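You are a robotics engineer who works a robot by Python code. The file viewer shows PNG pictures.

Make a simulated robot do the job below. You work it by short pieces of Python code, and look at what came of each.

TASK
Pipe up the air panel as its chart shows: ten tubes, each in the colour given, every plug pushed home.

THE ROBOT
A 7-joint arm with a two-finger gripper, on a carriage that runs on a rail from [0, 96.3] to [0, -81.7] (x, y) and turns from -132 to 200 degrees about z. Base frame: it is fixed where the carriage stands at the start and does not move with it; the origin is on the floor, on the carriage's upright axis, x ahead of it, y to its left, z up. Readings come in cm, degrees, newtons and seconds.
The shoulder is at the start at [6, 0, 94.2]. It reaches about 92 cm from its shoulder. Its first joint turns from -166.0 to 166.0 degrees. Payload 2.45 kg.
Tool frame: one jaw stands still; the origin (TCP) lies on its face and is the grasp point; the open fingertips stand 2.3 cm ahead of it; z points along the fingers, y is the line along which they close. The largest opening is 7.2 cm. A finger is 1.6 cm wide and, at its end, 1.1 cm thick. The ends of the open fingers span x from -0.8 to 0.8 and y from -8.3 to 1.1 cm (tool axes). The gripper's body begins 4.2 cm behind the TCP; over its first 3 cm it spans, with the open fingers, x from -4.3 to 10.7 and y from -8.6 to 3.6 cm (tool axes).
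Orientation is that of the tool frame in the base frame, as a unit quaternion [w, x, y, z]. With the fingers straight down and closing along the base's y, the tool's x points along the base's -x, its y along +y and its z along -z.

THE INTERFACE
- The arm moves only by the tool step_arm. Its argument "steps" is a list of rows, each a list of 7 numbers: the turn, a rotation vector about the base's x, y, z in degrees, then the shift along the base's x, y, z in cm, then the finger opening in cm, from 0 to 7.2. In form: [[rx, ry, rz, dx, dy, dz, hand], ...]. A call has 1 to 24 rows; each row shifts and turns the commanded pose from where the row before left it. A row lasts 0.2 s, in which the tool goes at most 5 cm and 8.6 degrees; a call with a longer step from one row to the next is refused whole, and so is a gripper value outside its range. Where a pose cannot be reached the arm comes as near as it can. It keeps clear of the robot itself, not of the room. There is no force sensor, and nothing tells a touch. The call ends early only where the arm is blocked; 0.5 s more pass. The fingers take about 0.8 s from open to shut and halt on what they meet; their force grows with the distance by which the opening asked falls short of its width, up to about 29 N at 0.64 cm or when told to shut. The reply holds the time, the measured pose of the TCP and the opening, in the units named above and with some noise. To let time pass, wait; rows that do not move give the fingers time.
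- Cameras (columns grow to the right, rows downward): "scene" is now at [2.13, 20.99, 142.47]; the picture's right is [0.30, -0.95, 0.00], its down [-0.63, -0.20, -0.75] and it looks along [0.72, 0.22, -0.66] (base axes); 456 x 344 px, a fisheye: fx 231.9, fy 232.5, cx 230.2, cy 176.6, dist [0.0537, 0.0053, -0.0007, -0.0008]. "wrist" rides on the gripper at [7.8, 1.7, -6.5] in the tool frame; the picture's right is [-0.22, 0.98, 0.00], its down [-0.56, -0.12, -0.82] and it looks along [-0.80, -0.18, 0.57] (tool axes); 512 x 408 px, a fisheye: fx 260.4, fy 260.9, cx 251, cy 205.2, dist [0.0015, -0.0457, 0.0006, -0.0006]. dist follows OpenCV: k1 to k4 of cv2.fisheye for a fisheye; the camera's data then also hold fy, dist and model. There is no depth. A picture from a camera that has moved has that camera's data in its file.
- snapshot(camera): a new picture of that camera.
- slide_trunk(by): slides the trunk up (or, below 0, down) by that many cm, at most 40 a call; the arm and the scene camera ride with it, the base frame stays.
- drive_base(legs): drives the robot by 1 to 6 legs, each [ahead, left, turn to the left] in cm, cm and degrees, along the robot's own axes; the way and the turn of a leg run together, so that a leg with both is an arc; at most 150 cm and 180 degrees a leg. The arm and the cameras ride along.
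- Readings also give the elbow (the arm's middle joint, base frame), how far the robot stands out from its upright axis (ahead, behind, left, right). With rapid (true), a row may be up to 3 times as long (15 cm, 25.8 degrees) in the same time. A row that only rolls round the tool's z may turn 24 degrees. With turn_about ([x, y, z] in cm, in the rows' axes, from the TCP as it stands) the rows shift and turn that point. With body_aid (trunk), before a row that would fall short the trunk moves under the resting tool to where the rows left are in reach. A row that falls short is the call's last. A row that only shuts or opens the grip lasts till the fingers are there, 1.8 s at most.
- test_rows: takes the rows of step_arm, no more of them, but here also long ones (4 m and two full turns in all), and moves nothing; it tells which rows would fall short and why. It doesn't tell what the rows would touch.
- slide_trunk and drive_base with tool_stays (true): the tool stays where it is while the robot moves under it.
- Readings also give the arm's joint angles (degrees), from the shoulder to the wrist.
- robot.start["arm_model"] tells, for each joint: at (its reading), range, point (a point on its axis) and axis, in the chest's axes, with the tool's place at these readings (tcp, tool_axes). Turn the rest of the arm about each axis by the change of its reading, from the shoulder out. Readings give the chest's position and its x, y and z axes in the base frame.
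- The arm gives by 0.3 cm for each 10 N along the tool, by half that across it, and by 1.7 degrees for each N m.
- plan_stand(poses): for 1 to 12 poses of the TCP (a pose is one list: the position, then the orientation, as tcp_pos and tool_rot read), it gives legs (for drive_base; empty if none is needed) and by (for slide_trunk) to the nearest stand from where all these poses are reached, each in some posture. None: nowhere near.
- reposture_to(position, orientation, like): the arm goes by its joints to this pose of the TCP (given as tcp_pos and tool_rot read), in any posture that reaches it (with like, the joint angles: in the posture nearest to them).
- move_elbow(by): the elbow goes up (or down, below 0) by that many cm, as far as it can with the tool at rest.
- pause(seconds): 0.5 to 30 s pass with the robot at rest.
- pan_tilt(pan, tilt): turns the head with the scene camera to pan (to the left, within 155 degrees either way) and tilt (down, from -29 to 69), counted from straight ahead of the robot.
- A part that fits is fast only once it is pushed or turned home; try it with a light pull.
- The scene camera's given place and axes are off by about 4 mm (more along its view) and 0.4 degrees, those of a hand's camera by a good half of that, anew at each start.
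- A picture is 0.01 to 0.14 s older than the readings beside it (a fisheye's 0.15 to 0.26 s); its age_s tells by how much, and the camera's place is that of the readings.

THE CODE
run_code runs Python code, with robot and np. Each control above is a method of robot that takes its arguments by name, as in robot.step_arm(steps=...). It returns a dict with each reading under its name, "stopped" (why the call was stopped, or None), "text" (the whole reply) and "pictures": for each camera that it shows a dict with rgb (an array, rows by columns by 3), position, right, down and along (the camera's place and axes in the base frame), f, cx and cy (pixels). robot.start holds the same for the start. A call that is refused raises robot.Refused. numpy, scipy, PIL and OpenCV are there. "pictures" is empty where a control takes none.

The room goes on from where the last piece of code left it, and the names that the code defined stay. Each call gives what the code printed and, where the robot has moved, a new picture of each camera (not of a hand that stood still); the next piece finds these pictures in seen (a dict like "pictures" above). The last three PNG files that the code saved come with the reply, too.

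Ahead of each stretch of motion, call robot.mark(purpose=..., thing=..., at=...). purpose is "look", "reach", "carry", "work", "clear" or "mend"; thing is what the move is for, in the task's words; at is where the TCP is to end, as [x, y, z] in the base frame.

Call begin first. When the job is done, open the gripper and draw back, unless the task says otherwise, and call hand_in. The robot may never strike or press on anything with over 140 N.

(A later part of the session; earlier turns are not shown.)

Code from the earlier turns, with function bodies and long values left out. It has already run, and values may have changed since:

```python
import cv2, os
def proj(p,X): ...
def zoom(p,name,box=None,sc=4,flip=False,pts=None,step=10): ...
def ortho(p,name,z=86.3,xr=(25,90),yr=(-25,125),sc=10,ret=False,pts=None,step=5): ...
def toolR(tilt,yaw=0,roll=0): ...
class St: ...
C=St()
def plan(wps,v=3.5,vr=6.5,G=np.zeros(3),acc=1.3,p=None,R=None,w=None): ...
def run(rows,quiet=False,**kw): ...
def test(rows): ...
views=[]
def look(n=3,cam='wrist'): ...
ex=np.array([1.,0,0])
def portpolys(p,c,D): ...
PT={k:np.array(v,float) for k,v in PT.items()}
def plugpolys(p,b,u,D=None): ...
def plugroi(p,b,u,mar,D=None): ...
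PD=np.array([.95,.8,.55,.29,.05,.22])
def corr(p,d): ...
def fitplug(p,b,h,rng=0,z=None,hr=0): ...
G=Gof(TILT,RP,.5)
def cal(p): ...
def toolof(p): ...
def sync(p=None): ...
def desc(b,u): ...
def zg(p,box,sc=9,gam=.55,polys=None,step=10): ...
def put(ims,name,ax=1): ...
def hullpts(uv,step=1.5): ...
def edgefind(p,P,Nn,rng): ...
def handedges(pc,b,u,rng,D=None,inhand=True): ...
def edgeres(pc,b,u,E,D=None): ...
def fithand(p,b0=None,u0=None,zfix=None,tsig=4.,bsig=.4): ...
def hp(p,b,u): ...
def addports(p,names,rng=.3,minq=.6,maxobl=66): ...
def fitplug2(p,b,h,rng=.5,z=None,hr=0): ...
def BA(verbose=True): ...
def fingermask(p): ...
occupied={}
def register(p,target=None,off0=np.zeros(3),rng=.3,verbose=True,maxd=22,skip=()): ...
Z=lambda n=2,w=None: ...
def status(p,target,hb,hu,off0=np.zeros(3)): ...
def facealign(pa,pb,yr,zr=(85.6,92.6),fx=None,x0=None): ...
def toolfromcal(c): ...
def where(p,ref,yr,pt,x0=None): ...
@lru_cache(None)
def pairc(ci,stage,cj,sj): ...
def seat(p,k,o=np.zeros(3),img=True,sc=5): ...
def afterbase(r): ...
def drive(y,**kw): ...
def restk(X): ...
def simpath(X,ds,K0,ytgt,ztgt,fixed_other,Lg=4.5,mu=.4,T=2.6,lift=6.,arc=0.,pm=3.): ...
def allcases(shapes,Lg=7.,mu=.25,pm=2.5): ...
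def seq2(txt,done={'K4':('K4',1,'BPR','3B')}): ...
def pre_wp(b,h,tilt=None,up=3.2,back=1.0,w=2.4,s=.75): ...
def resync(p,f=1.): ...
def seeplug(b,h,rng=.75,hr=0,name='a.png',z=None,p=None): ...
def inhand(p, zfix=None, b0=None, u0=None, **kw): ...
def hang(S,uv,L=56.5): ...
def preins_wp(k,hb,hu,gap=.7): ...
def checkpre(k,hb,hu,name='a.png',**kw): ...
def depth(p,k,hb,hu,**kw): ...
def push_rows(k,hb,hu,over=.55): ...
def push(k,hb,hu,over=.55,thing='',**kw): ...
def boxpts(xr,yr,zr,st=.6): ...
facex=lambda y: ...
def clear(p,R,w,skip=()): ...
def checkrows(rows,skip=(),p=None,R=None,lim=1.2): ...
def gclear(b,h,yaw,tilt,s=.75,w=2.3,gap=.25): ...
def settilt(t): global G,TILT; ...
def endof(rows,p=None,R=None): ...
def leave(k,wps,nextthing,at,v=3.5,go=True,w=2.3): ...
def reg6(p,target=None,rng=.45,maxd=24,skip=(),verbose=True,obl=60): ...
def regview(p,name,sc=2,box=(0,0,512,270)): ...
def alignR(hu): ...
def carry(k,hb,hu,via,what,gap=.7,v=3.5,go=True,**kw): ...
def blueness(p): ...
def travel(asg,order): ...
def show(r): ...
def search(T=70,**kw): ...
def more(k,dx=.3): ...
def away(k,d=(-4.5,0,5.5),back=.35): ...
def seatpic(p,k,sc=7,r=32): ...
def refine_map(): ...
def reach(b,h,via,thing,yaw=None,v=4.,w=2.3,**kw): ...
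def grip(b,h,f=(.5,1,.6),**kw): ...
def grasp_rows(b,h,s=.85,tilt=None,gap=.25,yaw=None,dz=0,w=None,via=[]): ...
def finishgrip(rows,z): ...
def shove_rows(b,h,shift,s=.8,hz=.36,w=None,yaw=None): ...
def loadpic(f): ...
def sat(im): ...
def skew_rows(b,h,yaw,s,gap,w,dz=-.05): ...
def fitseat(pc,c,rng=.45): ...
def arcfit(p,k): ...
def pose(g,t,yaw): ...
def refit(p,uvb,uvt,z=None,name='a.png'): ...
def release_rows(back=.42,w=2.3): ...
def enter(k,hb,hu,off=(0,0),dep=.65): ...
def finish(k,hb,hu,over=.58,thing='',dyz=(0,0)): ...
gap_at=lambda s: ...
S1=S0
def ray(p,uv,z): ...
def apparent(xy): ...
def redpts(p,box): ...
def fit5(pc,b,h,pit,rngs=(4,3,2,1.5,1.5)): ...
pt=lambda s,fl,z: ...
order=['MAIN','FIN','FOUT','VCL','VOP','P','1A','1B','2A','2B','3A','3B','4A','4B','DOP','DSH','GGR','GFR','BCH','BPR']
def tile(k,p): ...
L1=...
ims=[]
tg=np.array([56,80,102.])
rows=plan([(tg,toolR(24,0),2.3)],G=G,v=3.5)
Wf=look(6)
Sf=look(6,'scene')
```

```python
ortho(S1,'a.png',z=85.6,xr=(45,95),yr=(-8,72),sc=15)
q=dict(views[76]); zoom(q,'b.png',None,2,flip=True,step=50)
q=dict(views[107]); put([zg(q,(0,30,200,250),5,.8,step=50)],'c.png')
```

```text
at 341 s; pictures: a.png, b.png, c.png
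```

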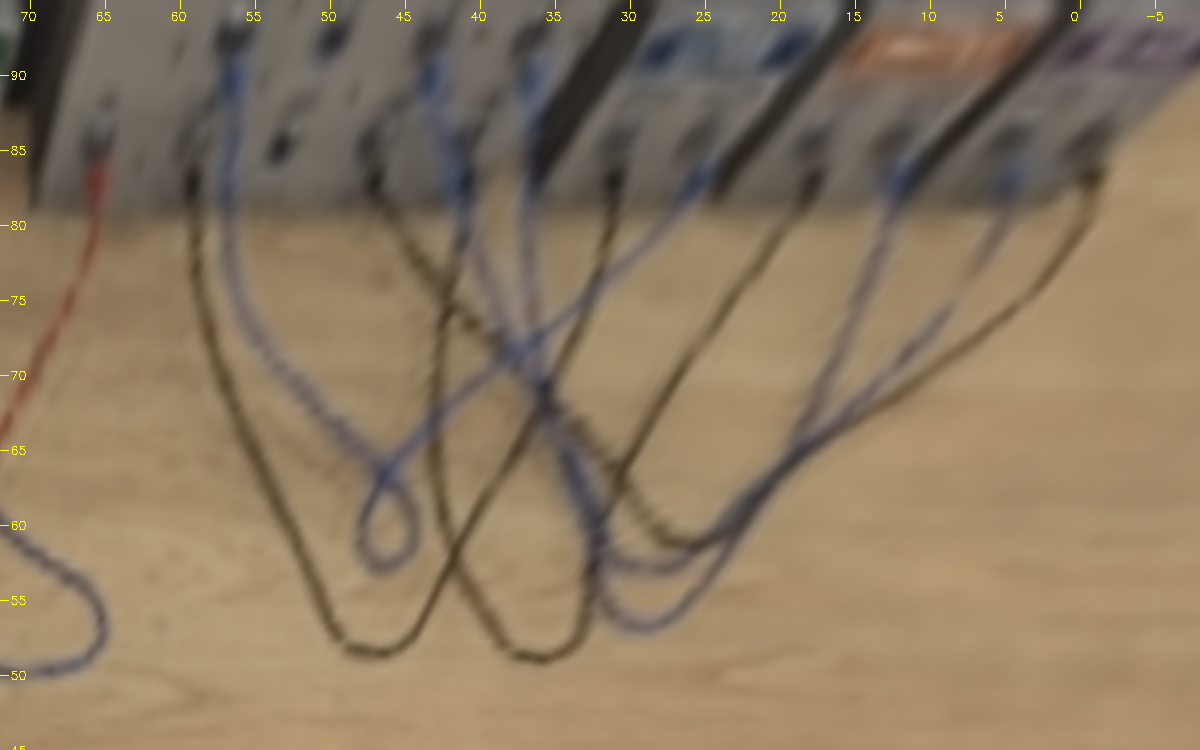

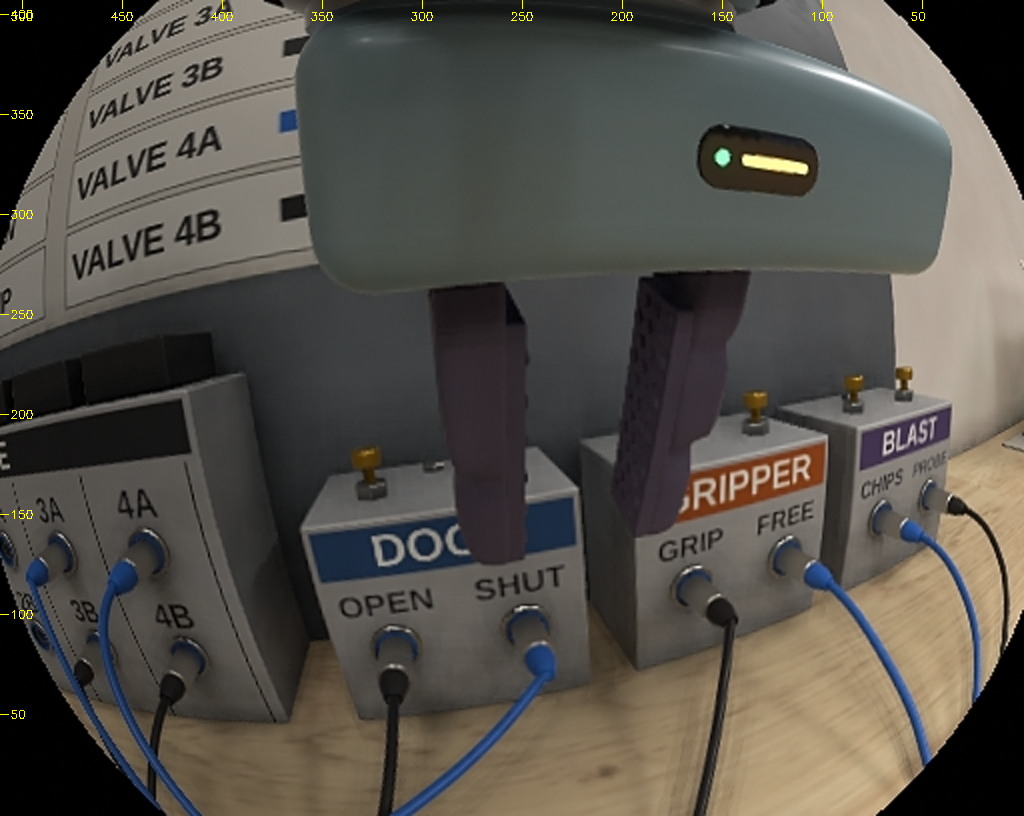

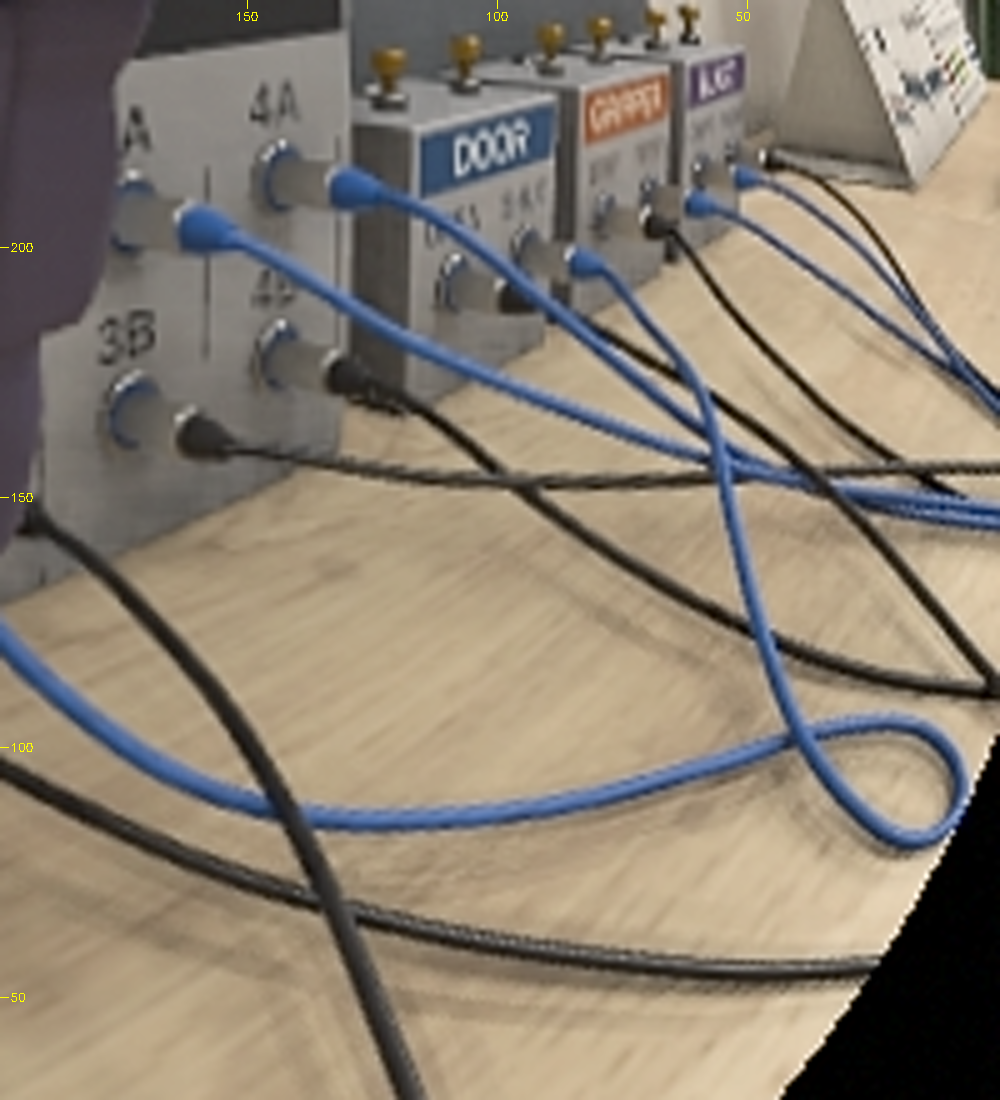

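Request:
hand_in()

```text
Handed in.
```

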